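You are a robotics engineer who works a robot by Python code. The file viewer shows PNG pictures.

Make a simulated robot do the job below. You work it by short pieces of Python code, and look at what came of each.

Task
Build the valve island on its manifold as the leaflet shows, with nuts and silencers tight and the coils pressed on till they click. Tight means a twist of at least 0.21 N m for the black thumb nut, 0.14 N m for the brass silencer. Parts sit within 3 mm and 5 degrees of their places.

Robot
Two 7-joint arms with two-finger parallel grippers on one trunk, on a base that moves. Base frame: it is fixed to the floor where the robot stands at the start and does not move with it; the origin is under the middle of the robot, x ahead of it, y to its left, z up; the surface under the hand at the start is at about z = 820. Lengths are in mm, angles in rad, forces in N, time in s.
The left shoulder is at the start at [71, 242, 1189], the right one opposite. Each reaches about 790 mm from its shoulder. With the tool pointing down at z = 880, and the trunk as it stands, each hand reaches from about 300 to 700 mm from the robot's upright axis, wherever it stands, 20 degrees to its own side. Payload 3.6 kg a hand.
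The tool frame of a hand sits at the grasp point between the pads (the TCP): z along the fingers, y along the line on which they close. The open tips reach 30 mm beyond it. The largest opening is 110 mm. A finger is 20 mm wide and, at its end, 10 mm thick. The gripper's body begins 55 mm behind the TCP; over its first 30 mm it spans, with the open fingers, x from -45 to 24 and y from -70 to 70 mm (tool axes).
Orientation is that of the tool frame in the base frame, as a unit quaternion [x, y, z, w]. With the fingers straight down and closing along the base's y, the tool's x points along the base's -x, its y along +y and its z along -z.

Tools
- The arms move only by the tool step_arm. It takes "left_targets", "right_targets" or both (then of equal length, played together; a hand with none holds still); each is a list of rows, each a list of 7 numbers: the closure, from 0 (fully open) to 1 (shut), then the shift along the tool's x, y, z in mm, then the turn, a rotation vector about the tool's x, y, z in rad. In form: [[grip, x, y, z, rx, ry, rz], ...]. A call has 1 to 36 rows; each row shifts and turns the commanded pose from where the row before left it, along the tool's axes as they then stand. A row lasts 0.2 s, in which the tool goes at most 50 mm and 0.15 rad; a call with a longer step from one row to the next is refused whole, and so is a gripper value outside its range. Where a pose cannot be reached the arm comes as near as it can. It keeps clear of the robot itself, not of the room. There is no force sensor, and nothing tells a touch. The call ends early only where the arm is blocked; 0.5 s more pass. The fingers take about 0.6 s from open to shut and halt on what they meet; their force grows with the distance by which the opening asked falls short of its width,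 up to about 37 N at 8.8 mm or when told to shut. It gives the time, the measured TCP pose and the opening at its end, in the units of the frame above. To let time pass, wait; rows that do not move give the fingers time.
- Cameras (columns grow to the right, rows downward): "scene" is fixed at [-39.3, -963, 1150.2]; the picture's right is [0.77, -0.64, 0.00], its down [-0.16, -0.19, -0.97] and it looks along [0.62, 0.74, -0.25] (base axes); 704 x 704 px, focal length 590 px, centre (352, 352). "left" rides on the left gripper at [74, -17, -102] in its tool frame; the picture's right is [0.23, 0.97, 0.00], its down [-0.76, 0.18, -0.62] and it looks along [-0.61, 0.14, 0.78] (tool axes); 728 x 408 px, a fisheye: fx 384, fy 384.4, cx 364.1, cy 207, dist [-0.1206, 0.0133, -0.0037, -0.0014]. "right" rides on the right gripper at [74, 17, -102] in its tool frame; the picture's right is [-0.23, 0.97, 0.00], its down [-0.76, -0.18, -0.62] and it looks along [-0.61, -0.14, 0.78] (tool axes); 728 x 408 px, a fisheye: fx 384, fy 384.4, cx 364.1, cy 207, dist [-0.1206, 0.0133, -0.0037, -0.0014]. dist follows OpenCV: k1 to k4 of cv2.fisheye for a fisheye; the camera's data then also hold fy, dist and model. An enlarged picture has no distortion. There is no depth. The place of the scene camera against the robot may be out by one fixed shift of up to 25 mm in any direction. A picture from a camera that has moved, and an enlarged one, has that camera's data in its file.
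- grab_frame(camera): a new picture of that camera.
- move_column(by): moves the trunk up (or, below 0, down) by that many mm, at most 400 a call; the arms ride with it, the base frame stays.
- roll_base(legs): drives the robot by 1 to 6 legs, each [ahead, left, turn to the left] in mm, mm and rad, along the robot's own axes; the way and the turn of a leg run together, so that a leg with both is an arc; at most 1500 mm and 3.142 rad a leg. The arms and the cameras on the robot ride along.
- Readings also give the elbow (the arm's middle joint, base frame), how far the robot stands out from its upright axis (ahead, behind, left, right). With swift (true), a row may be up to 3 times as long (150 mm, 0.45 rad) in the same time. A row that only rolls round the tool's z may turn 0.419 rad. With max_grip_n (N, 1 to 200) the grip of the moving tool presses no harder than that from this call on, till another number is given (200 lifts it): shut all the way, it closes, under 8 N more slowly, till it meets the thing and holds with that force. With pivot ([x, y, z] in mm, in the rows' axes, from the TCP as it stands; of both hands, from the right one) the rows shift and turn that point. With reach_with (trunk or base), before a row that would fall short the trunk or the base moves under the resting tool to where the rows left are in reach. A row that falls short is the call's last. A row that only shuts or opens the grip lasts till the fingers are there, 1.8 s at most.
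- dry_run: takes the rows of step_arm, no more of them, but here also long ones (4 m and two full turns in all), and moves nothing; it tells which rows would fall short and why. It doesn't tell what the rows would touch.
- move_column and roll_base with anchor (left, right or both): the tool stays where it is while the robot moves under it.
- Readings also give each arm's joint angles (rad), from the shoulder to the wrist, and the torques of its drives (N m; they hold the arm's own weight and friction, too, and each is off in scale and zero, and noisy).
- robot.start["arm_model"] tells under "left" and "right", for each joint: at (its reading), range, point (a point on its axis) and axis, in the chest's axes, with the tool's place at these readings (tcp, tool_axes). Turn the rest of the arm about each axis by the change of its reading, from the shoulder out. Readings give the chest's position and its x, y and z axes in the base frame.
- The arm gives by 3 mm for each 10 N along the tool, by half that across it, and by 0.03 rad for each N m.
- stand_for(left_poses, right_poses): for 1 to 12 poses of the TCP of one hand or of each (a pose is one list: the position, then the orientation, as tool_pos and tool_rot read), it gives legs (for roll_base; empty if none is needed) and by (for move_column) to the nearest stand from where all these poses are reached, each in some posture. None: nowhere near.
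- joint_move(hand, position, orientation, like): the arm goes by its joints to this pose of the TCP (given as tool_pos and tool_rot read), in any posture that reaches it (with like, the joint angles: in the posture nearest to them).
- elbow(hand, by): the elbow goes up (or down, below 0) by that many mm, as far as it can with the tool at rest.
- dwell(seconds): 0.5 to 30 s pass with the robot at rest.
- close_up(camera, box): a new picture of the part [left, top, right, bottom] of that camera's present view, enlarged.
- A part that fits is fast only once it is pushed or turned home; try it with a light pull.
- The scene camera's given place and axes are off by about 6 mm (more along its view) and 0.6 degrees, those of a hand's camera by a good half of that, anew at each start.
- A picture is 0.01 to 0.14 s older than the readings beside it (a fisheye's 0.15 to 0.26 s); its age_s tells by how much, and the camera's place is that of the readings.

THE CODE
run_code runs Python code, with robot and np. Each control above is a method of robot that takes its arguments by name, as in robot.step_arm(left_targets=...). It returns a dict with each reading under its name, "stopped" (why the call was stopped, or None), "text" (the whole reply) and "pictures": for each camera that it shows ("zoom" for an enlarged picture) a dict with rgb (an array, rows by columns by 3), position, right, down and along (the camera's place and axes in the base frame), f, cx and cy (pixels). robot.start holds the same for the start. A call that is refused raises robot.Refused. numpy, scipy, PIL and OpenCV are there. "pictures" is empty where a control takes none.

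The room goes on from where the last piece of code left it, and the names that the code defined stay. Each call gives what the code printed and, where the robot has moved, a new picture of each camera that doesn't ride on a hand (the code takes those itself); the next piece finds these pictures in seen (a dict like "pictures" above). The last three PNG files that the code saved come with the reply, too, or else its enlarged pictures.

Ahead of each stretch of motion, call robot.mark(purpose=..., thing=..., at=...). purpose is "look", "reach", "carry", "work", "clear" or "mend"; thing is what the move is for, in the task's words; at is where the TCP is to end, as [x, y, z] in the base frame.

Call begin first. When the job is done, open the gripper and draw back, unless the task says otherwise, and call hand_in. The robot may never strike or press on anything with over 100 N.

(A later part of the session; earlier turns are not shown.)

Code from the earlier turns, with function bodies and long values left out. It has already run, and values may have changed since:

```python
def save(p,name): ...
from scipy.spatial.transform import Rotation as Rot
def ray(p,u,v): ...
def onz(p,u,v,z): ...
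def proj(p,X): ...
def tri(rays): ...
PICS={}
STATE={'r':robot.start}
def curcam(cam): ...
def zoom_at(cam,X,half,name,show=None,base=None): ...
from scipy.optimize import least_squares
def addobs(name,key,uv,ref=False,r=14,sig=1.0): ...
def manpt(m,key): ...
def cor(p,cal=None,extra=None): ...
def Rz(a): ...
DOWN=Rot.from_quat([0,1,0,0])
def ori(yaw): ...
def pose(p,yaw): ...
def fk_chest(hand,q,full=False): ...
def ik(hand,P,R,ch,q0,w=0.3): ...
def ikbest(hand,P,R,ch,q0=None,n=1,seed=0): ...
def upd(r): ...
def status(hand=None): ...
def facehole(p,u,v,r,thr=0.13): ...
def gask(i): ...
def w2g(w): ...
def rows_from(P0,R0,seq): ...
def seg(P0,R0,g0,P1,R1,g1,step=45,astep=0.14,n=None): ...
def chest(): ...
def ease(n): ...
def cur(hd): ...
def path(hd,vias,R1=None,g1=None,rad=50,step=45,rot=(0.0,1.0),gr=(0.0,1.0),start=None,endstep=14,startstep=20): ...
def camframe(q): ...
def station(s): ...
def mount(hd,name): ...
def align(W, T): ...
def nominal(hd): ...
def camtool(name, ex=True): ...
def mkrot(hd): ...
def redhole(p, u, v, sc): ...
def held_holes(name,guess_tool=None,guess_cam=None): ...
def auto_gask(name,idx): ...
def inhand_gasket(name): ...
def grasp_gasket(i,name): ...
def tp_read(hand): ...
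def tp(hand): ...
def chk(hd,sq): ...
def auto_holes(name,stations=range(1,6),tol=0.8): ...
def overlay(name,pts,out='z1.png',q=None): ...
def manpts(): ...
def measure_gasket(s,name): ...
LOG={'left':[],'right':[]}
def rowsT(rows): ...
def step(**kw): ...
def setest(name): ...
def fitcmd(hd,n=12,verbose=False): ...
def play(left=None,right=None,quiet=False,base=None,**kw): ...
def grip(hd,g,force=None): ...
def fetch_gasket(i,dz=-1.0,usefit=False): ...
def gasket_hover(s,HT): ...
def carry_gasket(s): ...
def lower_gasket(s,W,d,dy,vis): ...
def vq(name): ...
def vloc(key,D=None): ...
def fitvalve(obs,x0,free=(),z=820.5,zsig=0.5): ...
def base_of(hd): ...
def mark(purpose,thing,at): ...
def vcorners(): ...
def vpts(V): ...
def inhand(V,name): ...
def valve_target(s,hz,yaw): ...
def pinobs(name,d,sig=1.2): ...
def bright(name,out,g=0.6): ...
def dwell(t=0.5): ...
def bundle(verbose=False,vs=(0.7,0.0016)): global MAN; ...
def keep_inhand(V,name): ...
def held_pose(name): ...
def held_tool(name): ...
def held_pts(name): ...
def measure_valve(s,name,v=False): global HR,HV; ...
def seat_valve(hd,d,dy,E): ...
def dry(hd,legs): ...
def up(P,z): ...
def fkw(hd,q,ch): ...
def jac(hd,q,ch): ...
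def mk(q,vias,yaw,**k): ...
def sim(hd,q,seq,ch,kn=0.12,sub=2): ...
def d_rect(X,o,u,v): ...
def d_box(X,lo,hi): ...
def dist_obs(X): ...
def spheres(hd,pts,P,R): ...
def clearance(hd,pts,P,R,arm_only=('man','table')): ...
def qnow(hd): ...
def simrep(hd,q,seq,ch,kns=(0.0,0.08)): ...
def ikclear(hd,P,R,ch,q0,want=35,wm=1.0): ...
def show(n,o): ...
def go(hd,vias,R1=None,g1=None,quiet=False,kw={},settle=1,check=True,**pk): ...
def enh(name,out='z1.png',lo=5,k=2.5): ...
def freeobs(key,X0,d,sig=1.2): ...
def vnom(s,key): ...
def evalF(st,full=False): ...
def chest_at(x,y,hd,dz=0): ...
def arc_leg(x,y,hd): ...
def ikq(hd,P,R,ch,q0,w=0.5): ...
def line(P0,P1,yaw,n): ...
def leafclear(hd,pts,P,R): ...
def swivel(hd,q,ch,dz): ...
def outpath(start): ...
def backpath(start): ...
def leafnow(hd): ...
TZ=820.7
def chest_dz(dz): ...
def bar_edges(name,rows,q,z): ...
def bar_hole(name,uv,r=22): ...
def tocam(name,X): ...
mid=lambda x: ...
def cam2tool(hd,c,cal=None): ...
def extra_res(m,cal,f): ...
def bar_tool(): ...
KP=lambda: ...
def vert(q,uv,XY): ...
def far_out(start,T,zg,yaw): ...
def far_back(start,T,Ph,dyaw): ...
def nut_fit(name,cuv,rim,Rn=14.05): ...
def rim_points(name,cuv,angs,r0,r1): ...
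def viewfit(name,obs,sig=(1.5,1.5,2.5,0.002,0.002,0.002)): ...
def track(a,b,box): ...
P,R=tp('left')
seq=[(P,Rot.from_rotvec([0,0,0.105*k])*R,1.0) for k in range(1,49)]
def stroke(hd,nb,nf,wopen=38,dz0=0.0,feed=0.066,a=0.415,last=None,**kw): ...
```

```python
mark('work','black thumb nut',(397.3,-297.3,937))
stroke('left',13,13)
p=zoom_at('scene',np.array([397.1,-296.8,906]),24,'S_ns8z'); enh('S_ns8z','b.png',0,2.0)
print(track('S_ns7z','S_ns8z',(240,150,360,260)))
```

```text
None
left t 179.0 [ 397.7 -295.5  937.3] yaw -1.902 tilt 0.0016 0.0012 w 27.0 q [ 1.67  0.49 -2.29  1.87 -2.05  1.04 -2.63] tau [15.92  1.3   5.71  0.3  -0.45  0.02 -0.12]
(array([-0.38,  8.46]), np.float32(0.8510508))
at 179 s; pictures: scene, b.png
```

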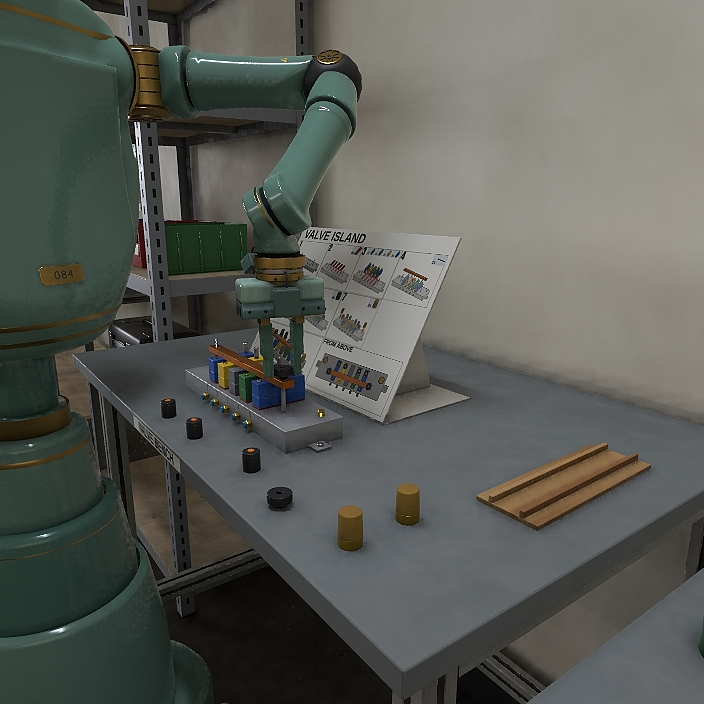

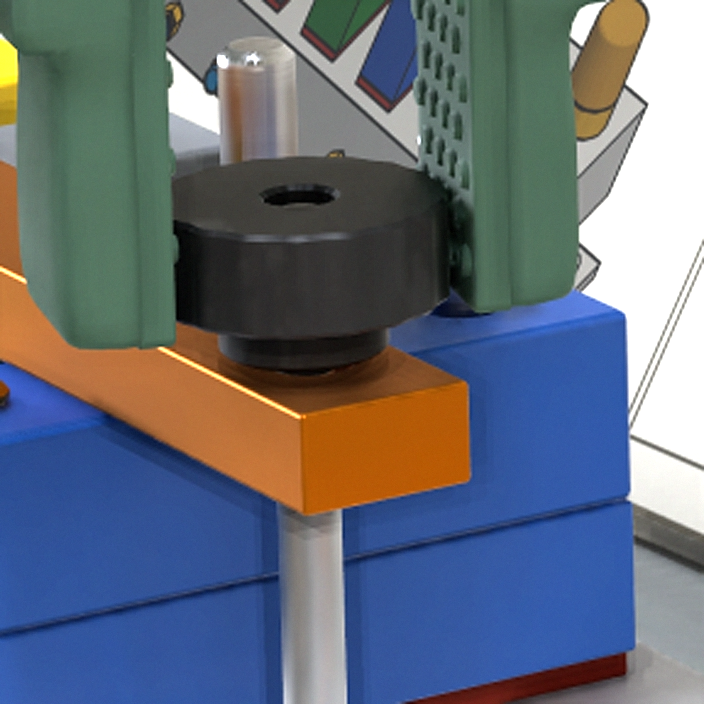

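```python
mark('work','black thumb nut',(397.3,-297.3,936))
stroke('left',13,13)
p=zoom_at('scene',np.array([397.1,-296.8,906]),24,'S_ns9z'); enh('S_ns9z','b.png',0,2.0)
print(track('S_ns8z','S_ns9z',(240,160,360,270)))
```

```text
None
left t 186.1 [ 397.  -297.2  935.3] yaw -1.902 tilt 0.0028 -0.0005 w 26.0 q [ 1.65  0.49 -2.29  1.85 -2.05  1.04 -2.64] tau [15.94  1.17  5.37 -0.05 -0.29  0.13 -0.09]
(array([267.6 , 316.58]), np.float32(0.40907958))
at 186 s; pictures: scene, b.png
```

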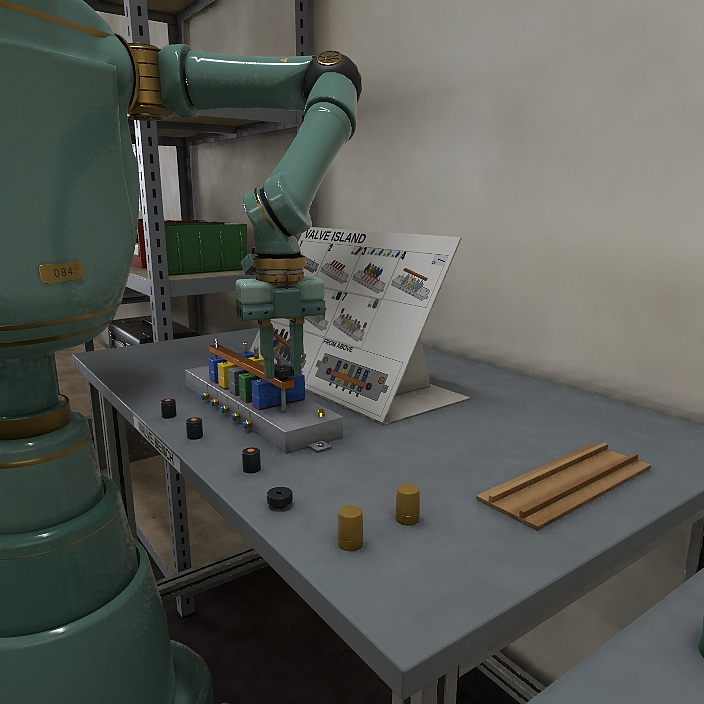

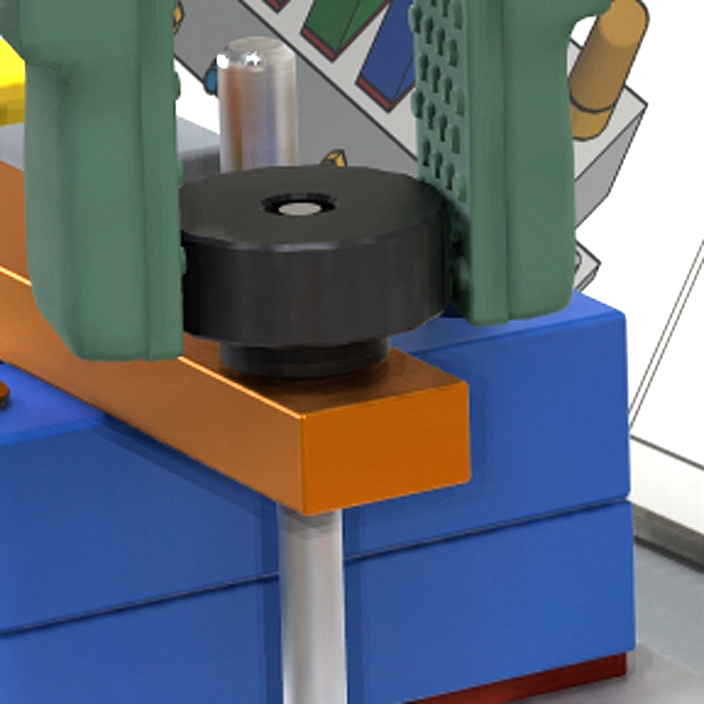

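```python
S1=np.array([411.4,-73.1,905])
zoom_at('scene',S1,24,'S_far0')
mark('work','black thumb nut',(397.3,-297.3,935.5))
stroke('left',13,6,feed=0.03)
p=zoom_at('scene',np.array([397.1,-296.8,906]),24,'S_ns10z'); enh('S_ns10z','b.png',0,2.0)
zoom_at('scene',S1,24,'S_far1'); enh('S_far1','a.png',0,2.0)
print(track('S_far0','S_far1',(250,330,450,480)))
```

```text
None
left t 191.9 [ 396.2 -296.3  934.1] yaw 0.999 tilt -0.0027 0.0008 w 27.0 q [ 1.39  0.62 -1.93  1.86 -2.31  1.37  0.07] tau [15.94  3.    7.88  2.14 -0.6  -0.23 -0.09]
(array([-0.  ,  0.01]), np.float32(0.9990277))
at 192 s; pictures: scene, b.png, a.png
```

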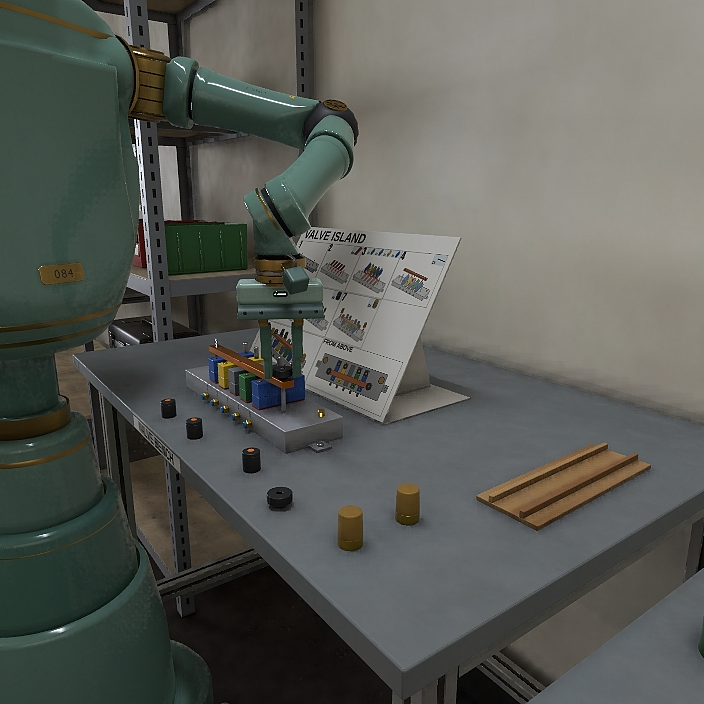

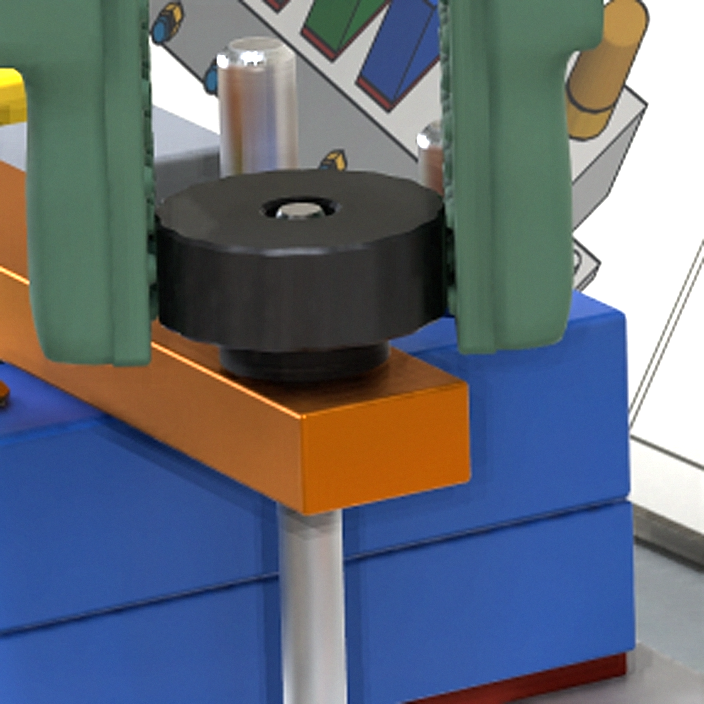

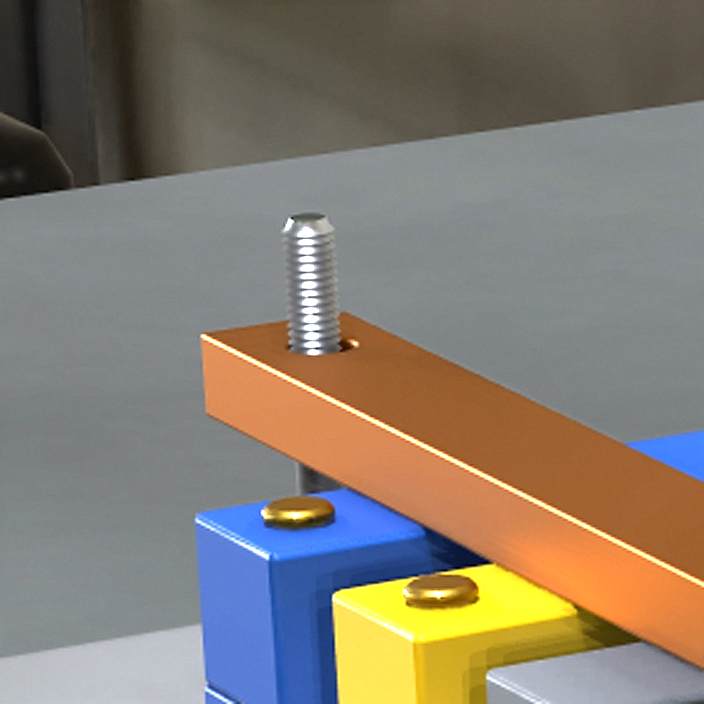

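```python
def turn(hd,n=1,a=0.415,feed=0.03,**kw):
    r=step(**{hd+'_targets':[[1,0,0,feed,0,0,a]]*n},**kw)
    if LOG[hd]: LOG[hd][-1]['free']=False
    P,R=tp(hd); print('t',r['time'],'yaw %.3f'%(R*DOWN.inv()).as_euler('ZYX')[0],'q7',r[hd+'_joint angles'][6],'tau7',r[hd+'_joint torques'][6],'w',r[hd+'_grip_width'],r['stopped'])
    return r[hd+'_joint torques'][6]
for i in range(3):
    t7=turn('left',2)
    zoom_at('scene',S1,24,'S_far2'); d=track('S_far0','S_far2',(250,330,450,480)); print(d)
    if abs(t7+0.09)>0.15 or abs(d[0][1])>3: break
p=zoom_at('scene',np.array([397.1,-296.8,906]),24,'S_ns11z'); enh('S_ns11z','b.png',0,2.0)
```

```text
t 192.8 yaw 0.170 q7 -0.672 tau7 -0.21 w 27.0 None
(array([0.61, 0.03]), np.float32(0.9905892))
t 193.8 yaw -0.660 q7 -1.431 tau7 -0.09 w 27.0 None
(array([-4.98, -6.95]), np.float32(0.8794329))
at 194 s; pictures: scene, b.png
```

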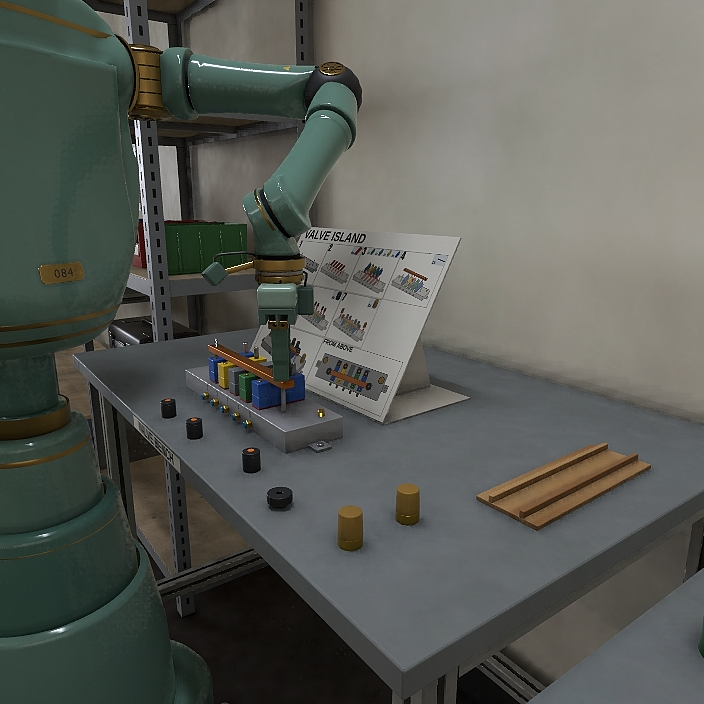

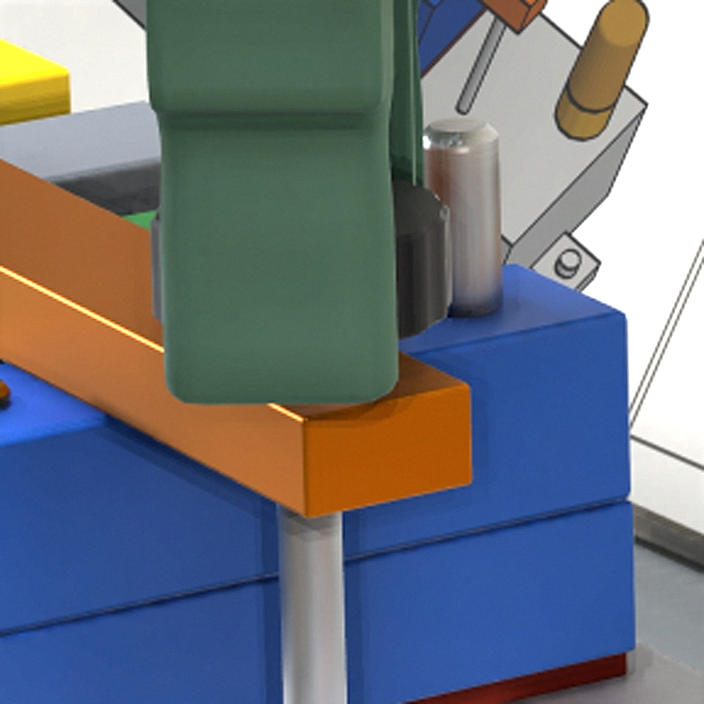

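```python
t7=turn('left',1,feed=0.0)
zoom_at('scene',S1,24,'S_far3'); print(track('S_far0','S_far3',(190,320,280,430)),track('S_far0','S_far2',(190,320,280,430))); enh('S_far3','a.png',0,2.0)
p=zoom_at('scene',np.array([397.1,-296.8,906]),24,'S_ns12z'); enh('S_ns12z','b.png',0,2.0)
for n in ('S_ns11z','S_ns12z'): print(track('S_ns10z',n,(280,440,490,530)))
status('left')
```

```text
t 194.3 yaw -1.072 q7 -1.838 tau7 -0.14 w 27.0 None
(array([ -4.69, -10.15]), np.float32(0.9777804)) (array([-4.63, -7.2 ]), np.float32(0.9847305))
(array([0.39, 2.8 ]), np.float32(0.8453393))
(array([0.29, 4.36]), np.float32(0.86455816))
left t 194.3 [ 396.3 -296.9  933.4] yaw -1.072 tilt 0.0055 0.0014 w 27.0 q [ 1.61  0.52 -2.24  1.85 -2.09  1.09 -1.84] tau [17.07  1.52  7.42  0.42 -0.38 -0.02 -0.14]
at 194 s; pictures: scene, a.png, b.png
```

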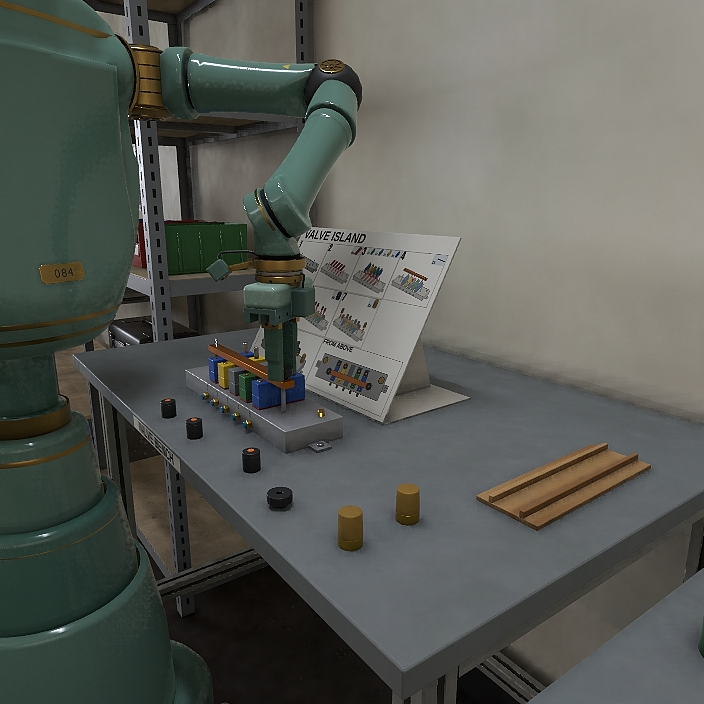

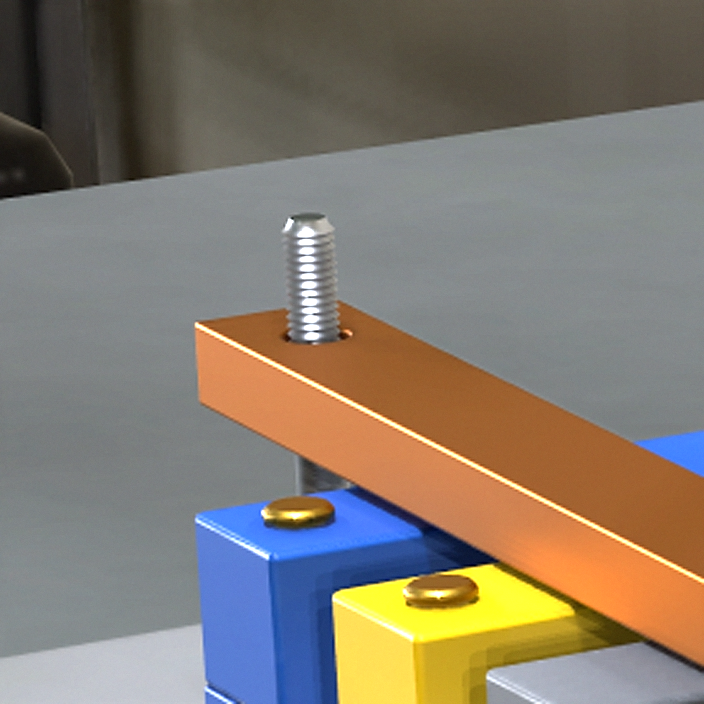

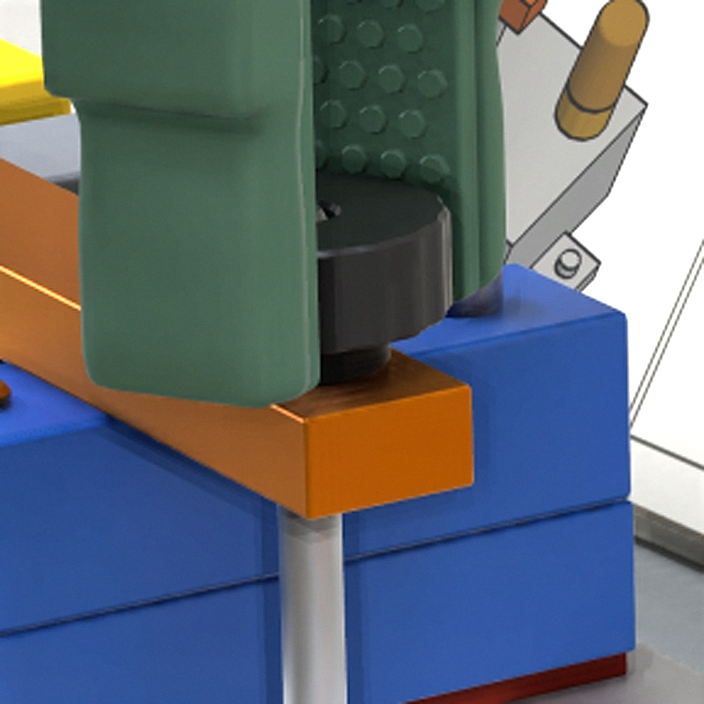

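```python
t7=turn('left',1,feed=0.0)
zoom_at('scene',S1,24,'S_far4'); print(track('S_far0','S_far4',(190,320,280,430)))
p=zoom_at('scene',np.array([397.1,-296.8,906]),24,'S_ns13z'); enh('S_ns13z','b.png',0,2.0)
for n in ('S_ns11z','S_ns12z','S_ns13z'): print(track('S_ns10z',n,(280,440,490,530)),track('S_ns10z',n,(560,380,680,560)))
status('left')
```

```text
t 195.0 yaw -1.487 q7 -2.246 tau7 -0.15 w 27.0 None
(array([-10.18, -16.91]), np.float32(0.9823126))
(array([0.39, 2.8 ]), np.float32(0.8453393)) (array([0.08, 0.01]), np.float32(0.99914366))
(array([0.29, 4.36]), np.float32(0.86455816)) (array([0.16, 0.01]), np.float32(0.99834025))
(array([0.33, 5.78]), np.float32(0.78217554)) (array([0.22, 0.01]), np.float32(0.99751014))
left t 195.0 [ 396.4 -296.8  933.4] yaw -1.487 tilt 0.0029 -0.0027 w 27.0 q [ 1.62  0.52 -2.24  1.85 -2.09  1.09 -2.25] tau [16.75  1.55  6.97  0.55 -0.45 -0.01 -0.15]
at 195 s; pictures: scene, b.png
```

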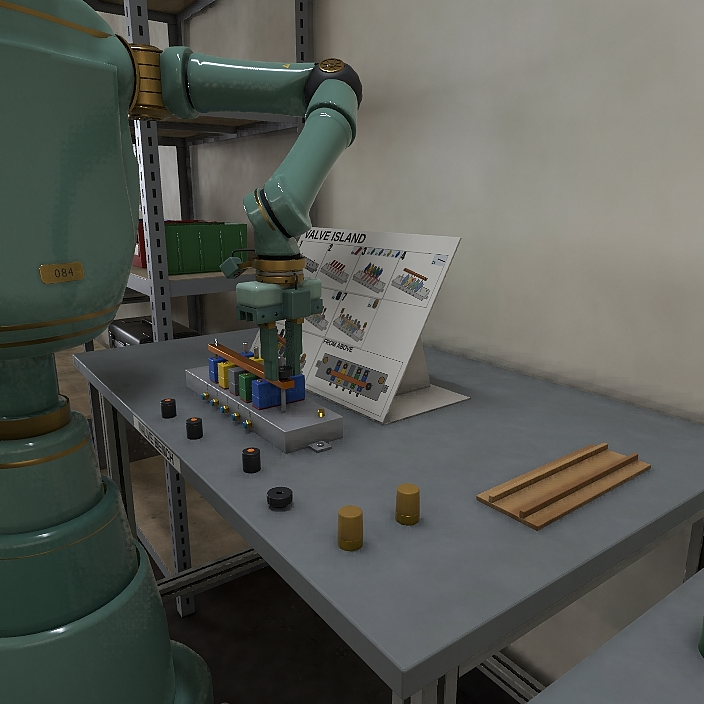

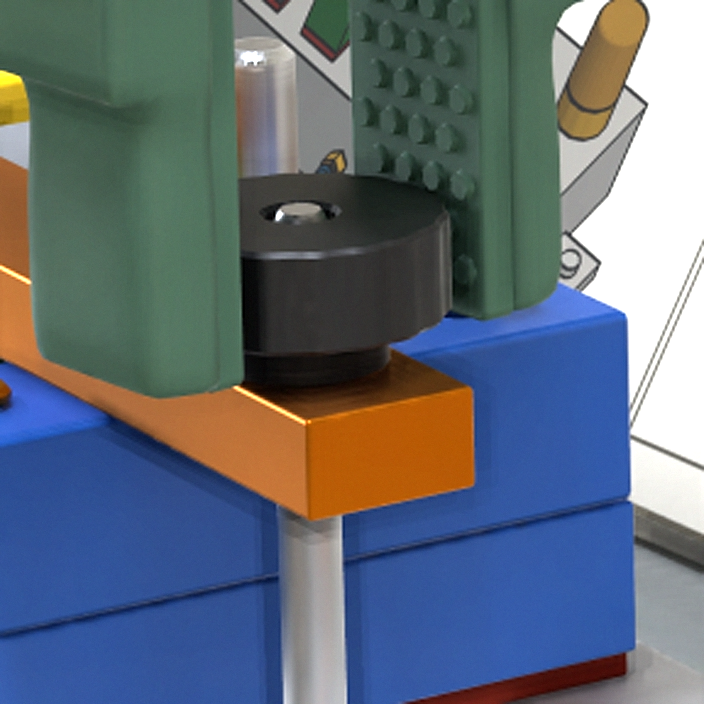

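```python
t7=turn('left',1,feed=0.0)
zoom_at('scene',S1,24,'S_far5'); print(track('S_far0','S_far5',(190,320,280,430))); enh('S_far5','a.png',0,2.0)
p=zoom_at('scene',np.array([397.1,-296.8,906]),24,'S_ns14z'); enh('S_ns14z','b.png',0,2.0)
for n in ('S_ns13z','S_ns14z'): print(track('S_ns10z',n,(280,440,490,530)),track('S_ns10z',n,(560,380,680,560)))
status('left')
for i in range(4):
    r=robot.close_up(camera='scene',box=[0,0,50,50]); print(r.get('left_joint torques'))
```

```text
t 195.5 yaw -1.899 q7 -2.632 tau7 -0.11 w 27.0 None
(array([-10.23, -23.92]), np.float32(0.96116245))
(array([0.33, 5.78]), np.float32(0.78217554)) (array([0.22, 0.01]), np.float32(0.99751014))
(array([0.39, 7.27]), np.float32(0.7835238)) (array([0.26, 0.02]), np.float32(0.99696386))
left t 195.5 [ 396.6 -296.9  933.4] yaw -1.899 tilt 0.0063 -0.0053 w 27.0 q [ 1.66  0.48 -2.31  1.85 -2.03  1.02 -2.63] tau [17.34  0.92  7.18  0.53 -0.63 -0.31 -0.11]
None
None
None
None
at 196 s; pictures: scene, a.png, b.png
```

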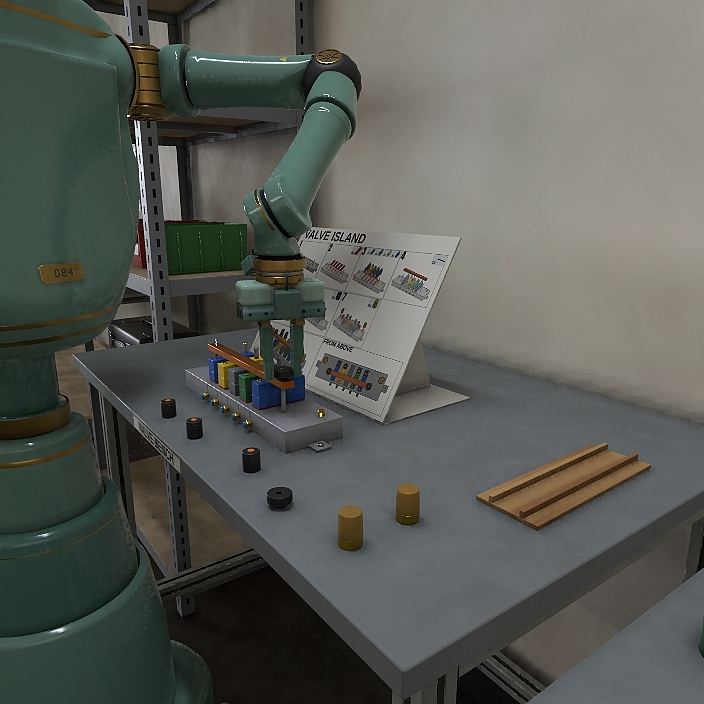

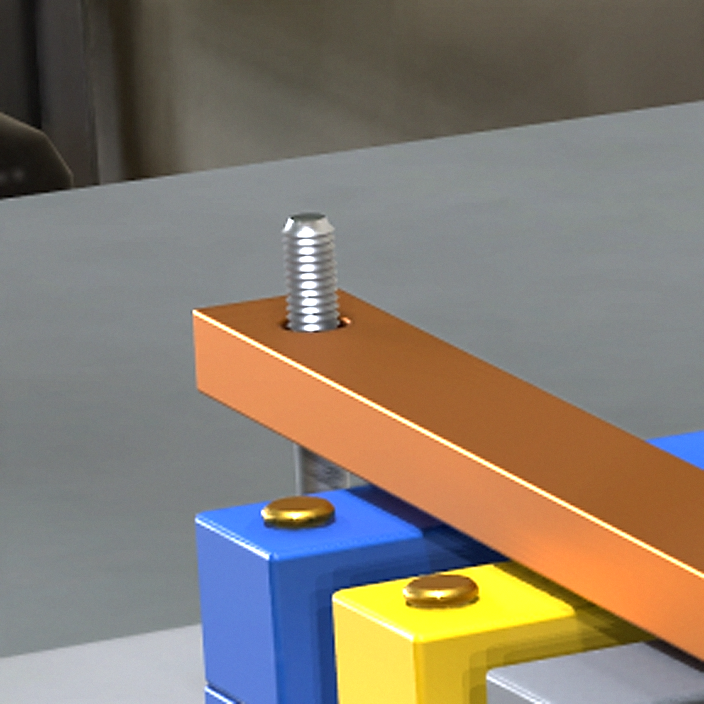

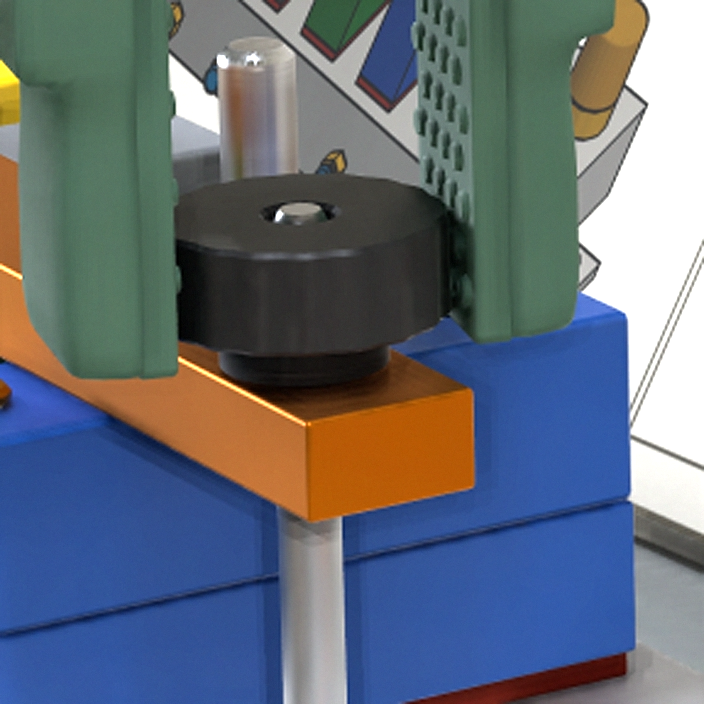

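```python
save(PICS['Lh_wide'],'a.png'); save(PICS['Lh_coil'],'b.png'); save(PICS['Ln2_wide'],'c.png')
for n in ('Lh_wide','Lh_coil','Ln2_wide'): print(n,PICS[n]['position'],PICS[n]['along'],PICS[n]['f'])
```

```text
Lh_wide [ 752.   -55.1 1262.1] [ 0.52  0.34 -0.78] 169.7
Lh_coil [ 752.   -55.1 1262.1] [ 0.52  0.34 -0.78] 1778.9
Ln2_wide [ 787.9  -95.7 1012.5] [ 0.59  0.19 -0.78] 169.7
at 196 s; pictures: a.png, b.png, c.png
```

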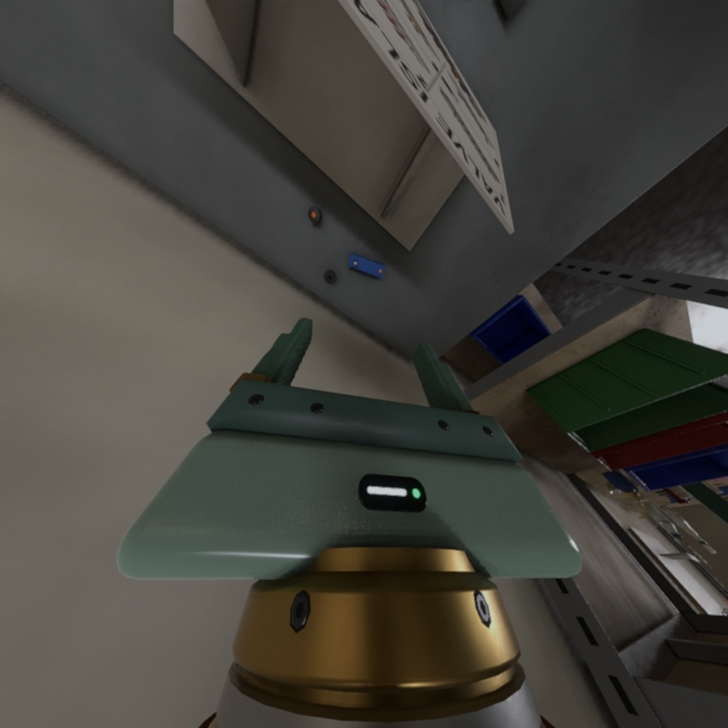

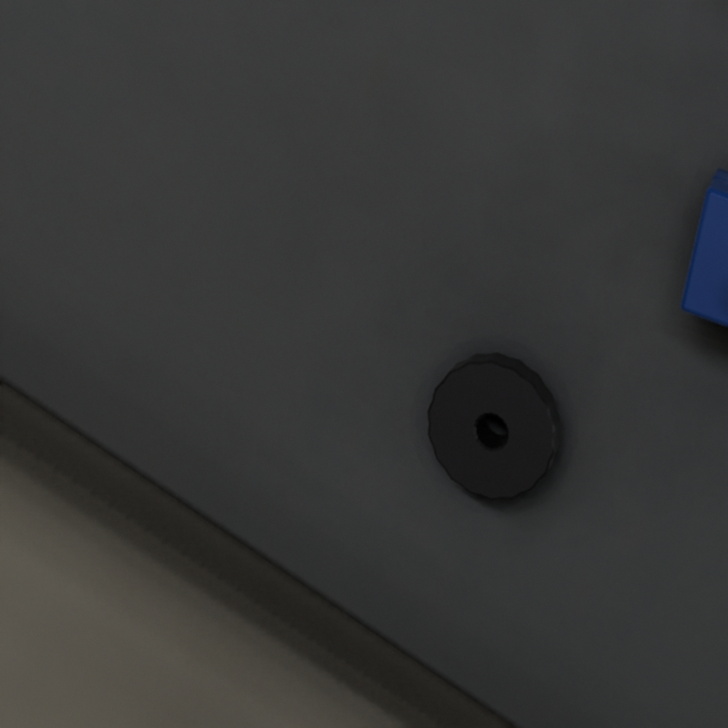

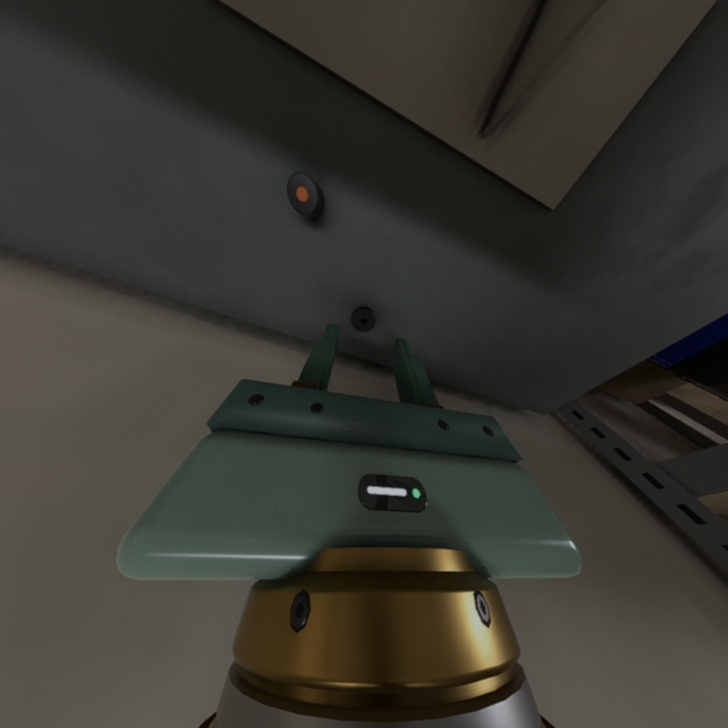

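```python
C4=np.array([781.2,-144.4,849.])
P,R=tp('left')
pre=[(P,Rz(0.415*k/3)*R,1.0) for k in range(1,16)]
Rs=pre[-1][1]
for yaw in (0.9,1.2,1.5):
  for zc in (1165,):
    sq=path('left',[[P[0],P[1],1010],[520,-240,zc],[790,-150,zc+5],[C4[0],C4[1],925],[C4[0],C4[1],858]],ori(yaw),w2g(50),rad=[50,70,70,10],start=(P,Rs,w2g(40)),rot=(0.08,0.7))
    print(yaw,zc,len(sq)); o=simrep('left',qnow('left'),pre+sq,chest())
    print('   tip clearance',min(dist_obs(np.array([s[0]+[0,0,-30]]))['leaf'][0] for s in sq))
```

```text
0.9 1165 21
  sim 0.00: clear 26 fin16 at 71/72 err 0.0 margin 0.27 q end [ 1.33  1.17 -2.22  1.18 -1.46  0.8  -1.3 ] elbow [ 678.71   18.17 1264.46]
  sim 0.08: clear 26 fin16 at 71/72 err 0.0 margin 0.27 q end [ 1.16  1.21 -1.95  1.18 -1.61  0.89 -1.29] elbow [ 677.73   32.54 1252.4 ]
   tip clearance 51.73371997696145
1.2 1165 21
  sim 0.00: clear 20 fin16 at 71/72 err 0.0 margin 0.27 q end [ 1.32  1.17 -2.2   1.18 -1.47  0.81 -1.  ] elbow [ 678.7    19.48 1263.49]
  sim 0.08: clear 20 fin16 at 71/72 err 0.0 margin 0.27 q end [ 1.16  1.21 -1.94  1.18 -1.62  0.89 -0.99] elbow [ 677.67   33.01 1251.98]
   tip clearance 51.73371997696145
1.5 1165 21
  sim 0.00: clear 16 fin16 at 71/72 err 0.0 margin 0.27 q end [ 1.3   1.18 -2.17  1.18 -1.49  0.82 -0.7 ] elbow [ 678.66   20.8  1262.48]
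  sim 0.08: clear 16 fin16 at 71/72 err 0.0 margin 0.27 q end [ 1.15  1.21 -1.93  1.18 -1.62  0.89 -0.69] elbow [ 677.61   33.49 1251.56]
   tip clearance 51.73371997696145
at 196 s; pictures: none, as the robot has not moved
```

```python
mark('work','black thumb nut',(396.8,-297,934.5))
turn('left',5,a=-0.415,feed=-0.1)
zoom_at('scene',S1,24,'S_far6'); print(track('S_far0','S_far6',(190,320,280,430))); enh('S_far6','a.png',0,2.0)
p=zoom_at('scene',np.array([397.1,-296.8,906]),24,'S_ns15z'); enh('S_ns15z','b.png',0,2.0)
print(track('S_ns10z','S_ns15z',(280,440,490,530)))
status('left')
```

```text
t 197.0 yaw 0.178 q7 -0.733 tau7 0.01 w 26.6 None
(array([-1.81, -0.1 ]), np.float32(0.9946332))
(array([0.3 , 0.42]), np.float32(0.857418))
left t 197.0 [ 396.2 -297.3  934. ] yaw 0.178 tilt -0.0025 0.0058 w 26.6 q [ 1.42  0.61 -1.97  1.85 -2.28  1.34 -0.73] tau [16.06  1.68  8.49  2.39 -0.26 -0.09  0.01]
at 197 s; pictures: scene, a.png, b.png
```

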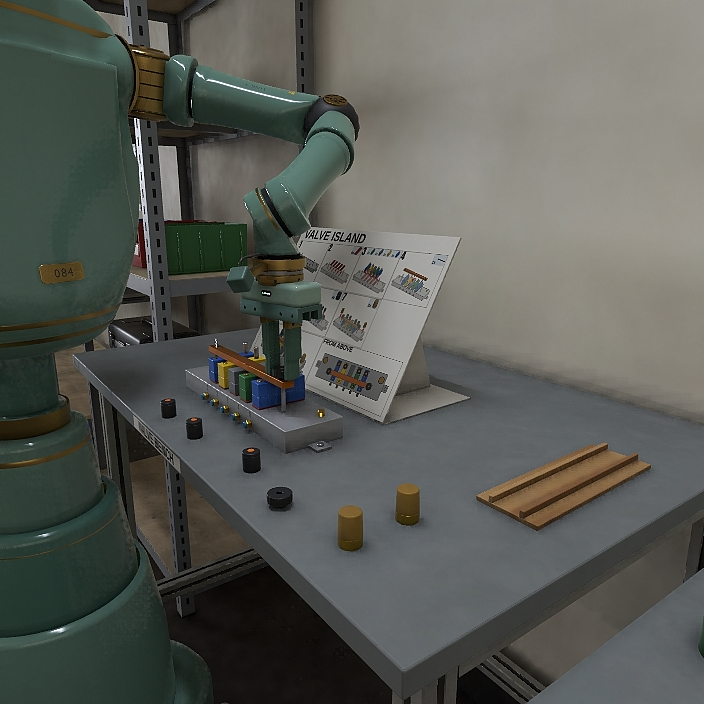

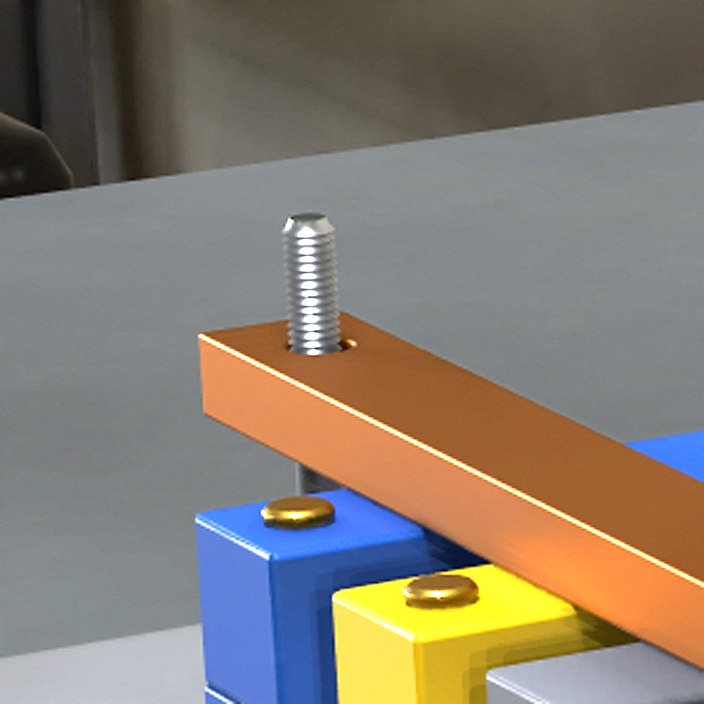

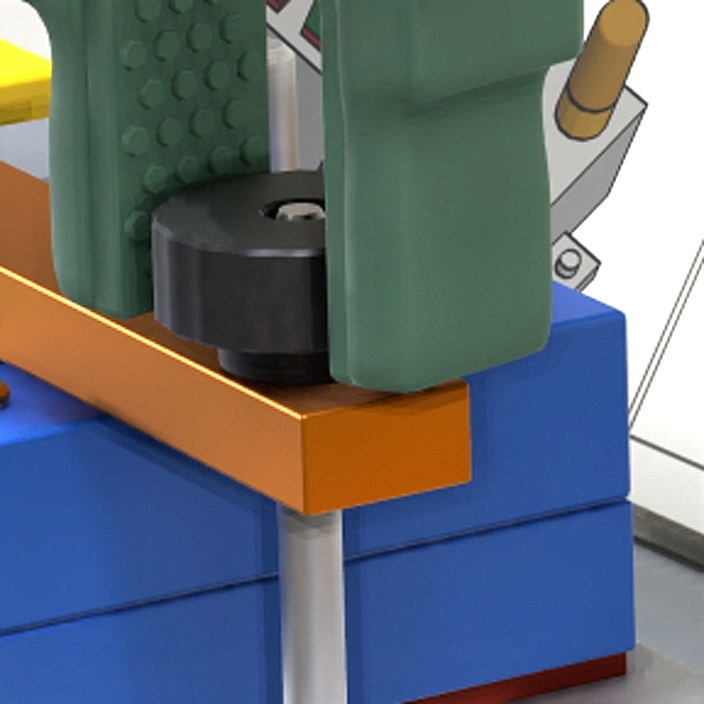

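```python
mark('clear','black thumb nut',(396.5,-297,975))
grip('left',w2g(40)); LOG['left'][-1]['free']=True
b=base_of('left'); print(b[0],(b[1]*DOWN.inv()).as_euler('ZYX'), tp('left')[0])
P=b[0]
mark('reach','coil',(C4[0],C4[1],925))
r=go('left',[[P[0],P[1],1010],[520,-240,1165],[790,-150,1170],[C4[0],C4[1],925]],ori(1.2),w2g(50),rad=[50,70,70],rot=(0.1,0.72),gr=(0.15,0.5),settle=2)
zoom_at('left',C4,60,'Lc4',show='a.png'); print(proj(vq('Lc4'),C4)); print(leafnow('left'))
r=robot.grab_frame(camera='left'); save(r['pictures']['left'],'b.png')
```

```text
left t 197.7 [ 397.2 -298.6  937.3] yaw 0.178 tilt -0.0005 0.0060 w 39.7 q [ 1.42  0.61 -1.97  1.85 -2.27  1.34 -0.74] tau [13.63  0.72  6.51  2.4   0.08  0.   -0.11]
[ 397.73 -297.82  936.29] [ 0.17 -0.   -0.  ] [ 397.2 -298.6  937.3]
left err [-1.3  0.1 -1.9] [ 2.78 -0.52  0.97] mrad
left t 202.0 [ 779.9 -144.3  923.1] yaw 1.201 tilt -0.0028 0.0005 w 49.7 q [ 1.51  1.35 -2.15  1.4  -1.74  1.03 -0.94] tau [ 8.91  3.37  5.55  0.43 -0.1  -0.13 -0.01]
elbow [684.5, 63.0, 1296.6] rows 21
[[391.66 405.73]]
[46. 29. 64.]
at 202 s; pictures: scene, a.png, b.png
```

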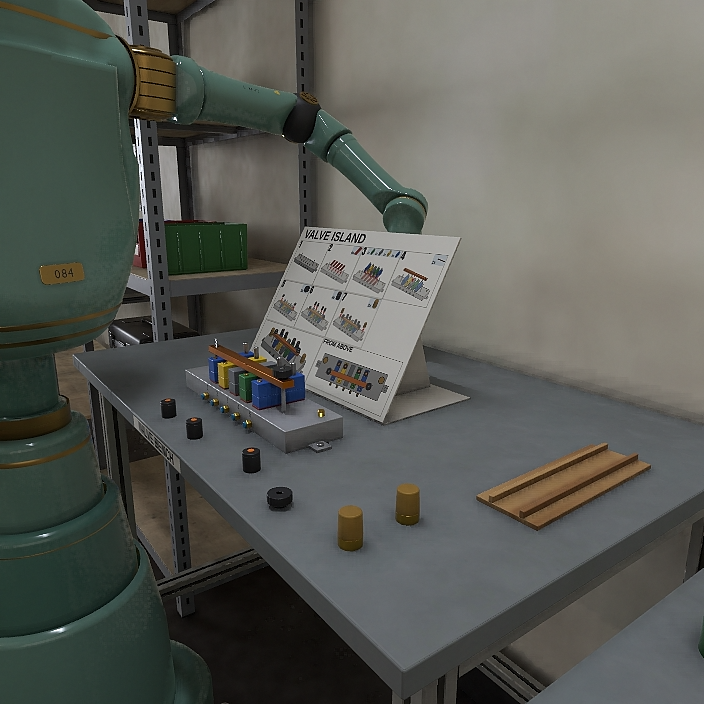

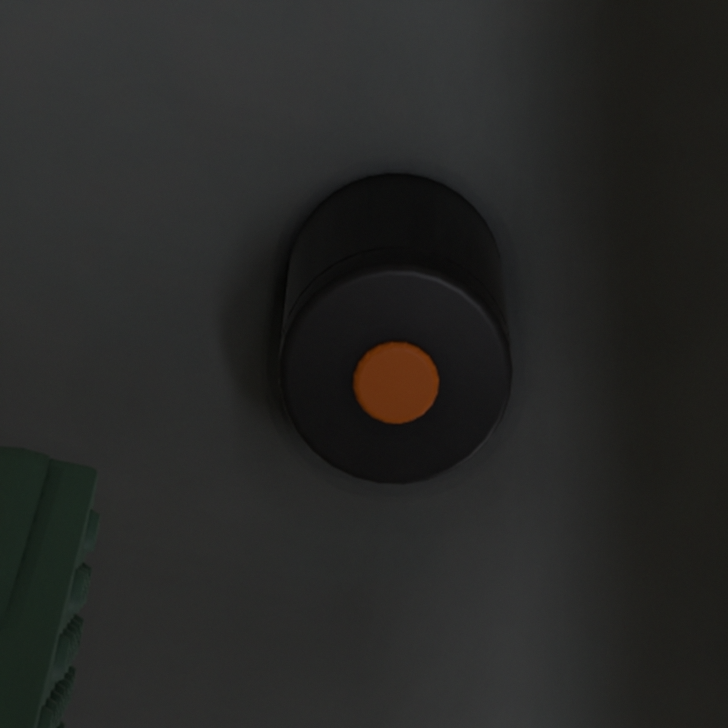

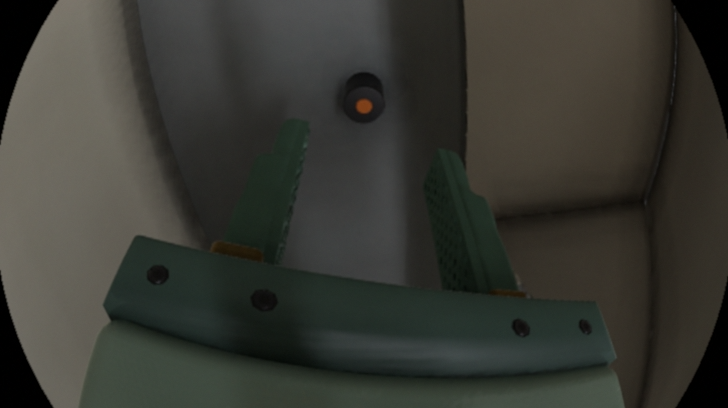

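```python
enh('Lc4','a.png',5,3.5)
q=vq('Lc4')
top=rim_points('Lc4',(396,376),np.arange(0,181,15),95,130)
bot=rim_points('Lc4',(396,275),np.arange(225,316,15),85,120)
def circfit(q,uvs,z,r=None):
    X=np.array([onz(q,u,v,z) for u,v in uvs])[:,:2]
    s=least_squares(lambda p:np.linalg.norm(X-p[:2],axis=1)-(p[2] if r is None else r),np.r_[X.mean(0),12],loss='soft_l1',f_scale=0.3)
    return s.x,np.abs(s.fun).max()
for z in (845,848,851,854):
    c,e=circfit(q,top,z); cb,eb=circfit(q,bot,TZ,c[2]); print(z,c,e,cb[:2],eb,onz(q,396.5,383,z+1.5))
print(camtool('Lc4')[0],base_of('left')[0],tp('left')[0])
```

```text
845 [ 780.67 -145.21   10.68] 0.3861628007112383 [ 777.67 -164.39] 2.782496414559926 [ 780.58 -145.44  846.5 ]
848 [ 780.51 -146.51   10.51] 0.37880145848435376 [ 777.7 -164.2] 2.7964712740365627 [ 780.42 -146.75  849.5 ]
851 [ 780.34 -147.81   10.33] 0.3714670788480898 [ 777.73 -164.01] 2.810560648641527 [ 780.25 -148.06  852.5 ]
854 [ 780.18 -149.11   10.15] 0.36416083932694754 [ 777.76 -163.82] 2.8251236753808833 [ 780.09 -149.36  855.5 ]
[ 778.69 -145.94  923.62] [ 781.18 -144.43  924.78] [ 779.9 -144.3  923.1]
at 202 s; pictures: a.png
```

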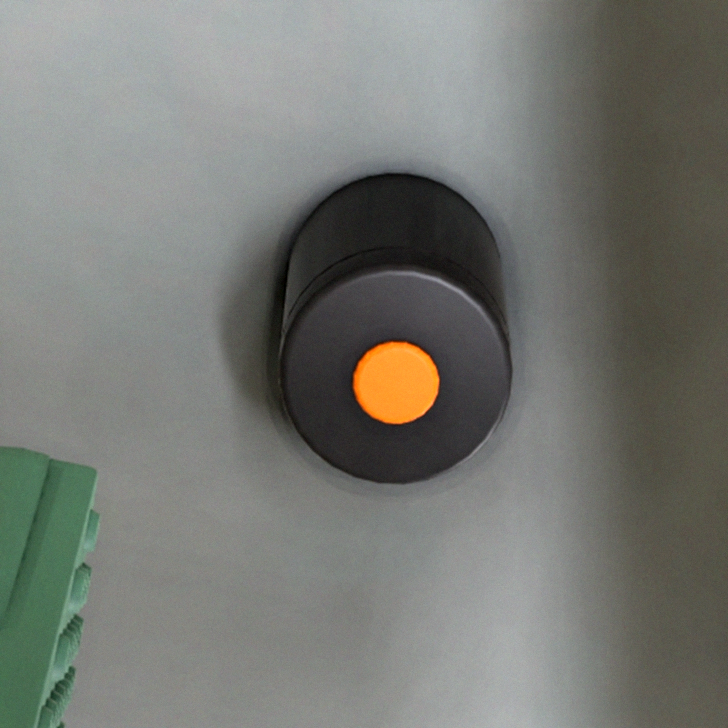

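```python
def circfit(q,uvs,z,r=None,c0=None):
    X=np.array([onz(q,u,v,z) for u,v in uvs])[:,:2]
    s=least_squares(lambda p:np.linalg.norm(X-p[:2],axis=1)-(p[2] if r is None else r),np.r_[X.mean(0) if c0 is None else c0[:2],12],loss='soft_l1',f_scale=0.3)
    return s.x,np.abs(s.fun).max()
for z in (843,845,848):
    c,e=circfit(q,top,z); cb,eb=circfit(q,bot,TZ,c[2],c); print(z,c,e,cb[:2],eb)
# dot triangulated with older views
rs=[ray(vq('Lc4'),396.5,383),ray(vq('Ln2_wide'),302,193.5),ray(vq('Lh_wide'),314.5,215)]
print(tri(rs),tri(rs[:2]))
# other coils in the scene camera
p=zoom_at('scene',np.array([302,-369,835.]),22,'S_c3'); enh('S_c3','a.png',0,2.0)
p=zoom_at('scene',np.array([282,-462,828.]),22,'S_n1'); enh('S_n1','b.png',0,2.0)
```

```text
843 [ 780.78 -144.35   10.8 ] 0.3910848660687769 [ 780.57 -145.44] 0.038227457629789185
845 [ 780.67 -145.21   10.68] 0.3861628007112383 [ 780.55 -145.57] 0.05251720346666744
848 [ 780.51 -146.51   10.51] 0.37880145848435376 [ 780.52 -145.77] 0.08434822749221738
(array([ 781.94, -144.45,  845.28]), [np.float64(1.3480800685021104), np.float64(1.7989327157305324), np.float64(2.8265716275291477)]) (array([ 780.87, -145.65,  846.89]), [np.float64(0.3156046516736334), np.float64(0.3156046516733518)])
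at 202 s; pictures: a.png, b.png
```

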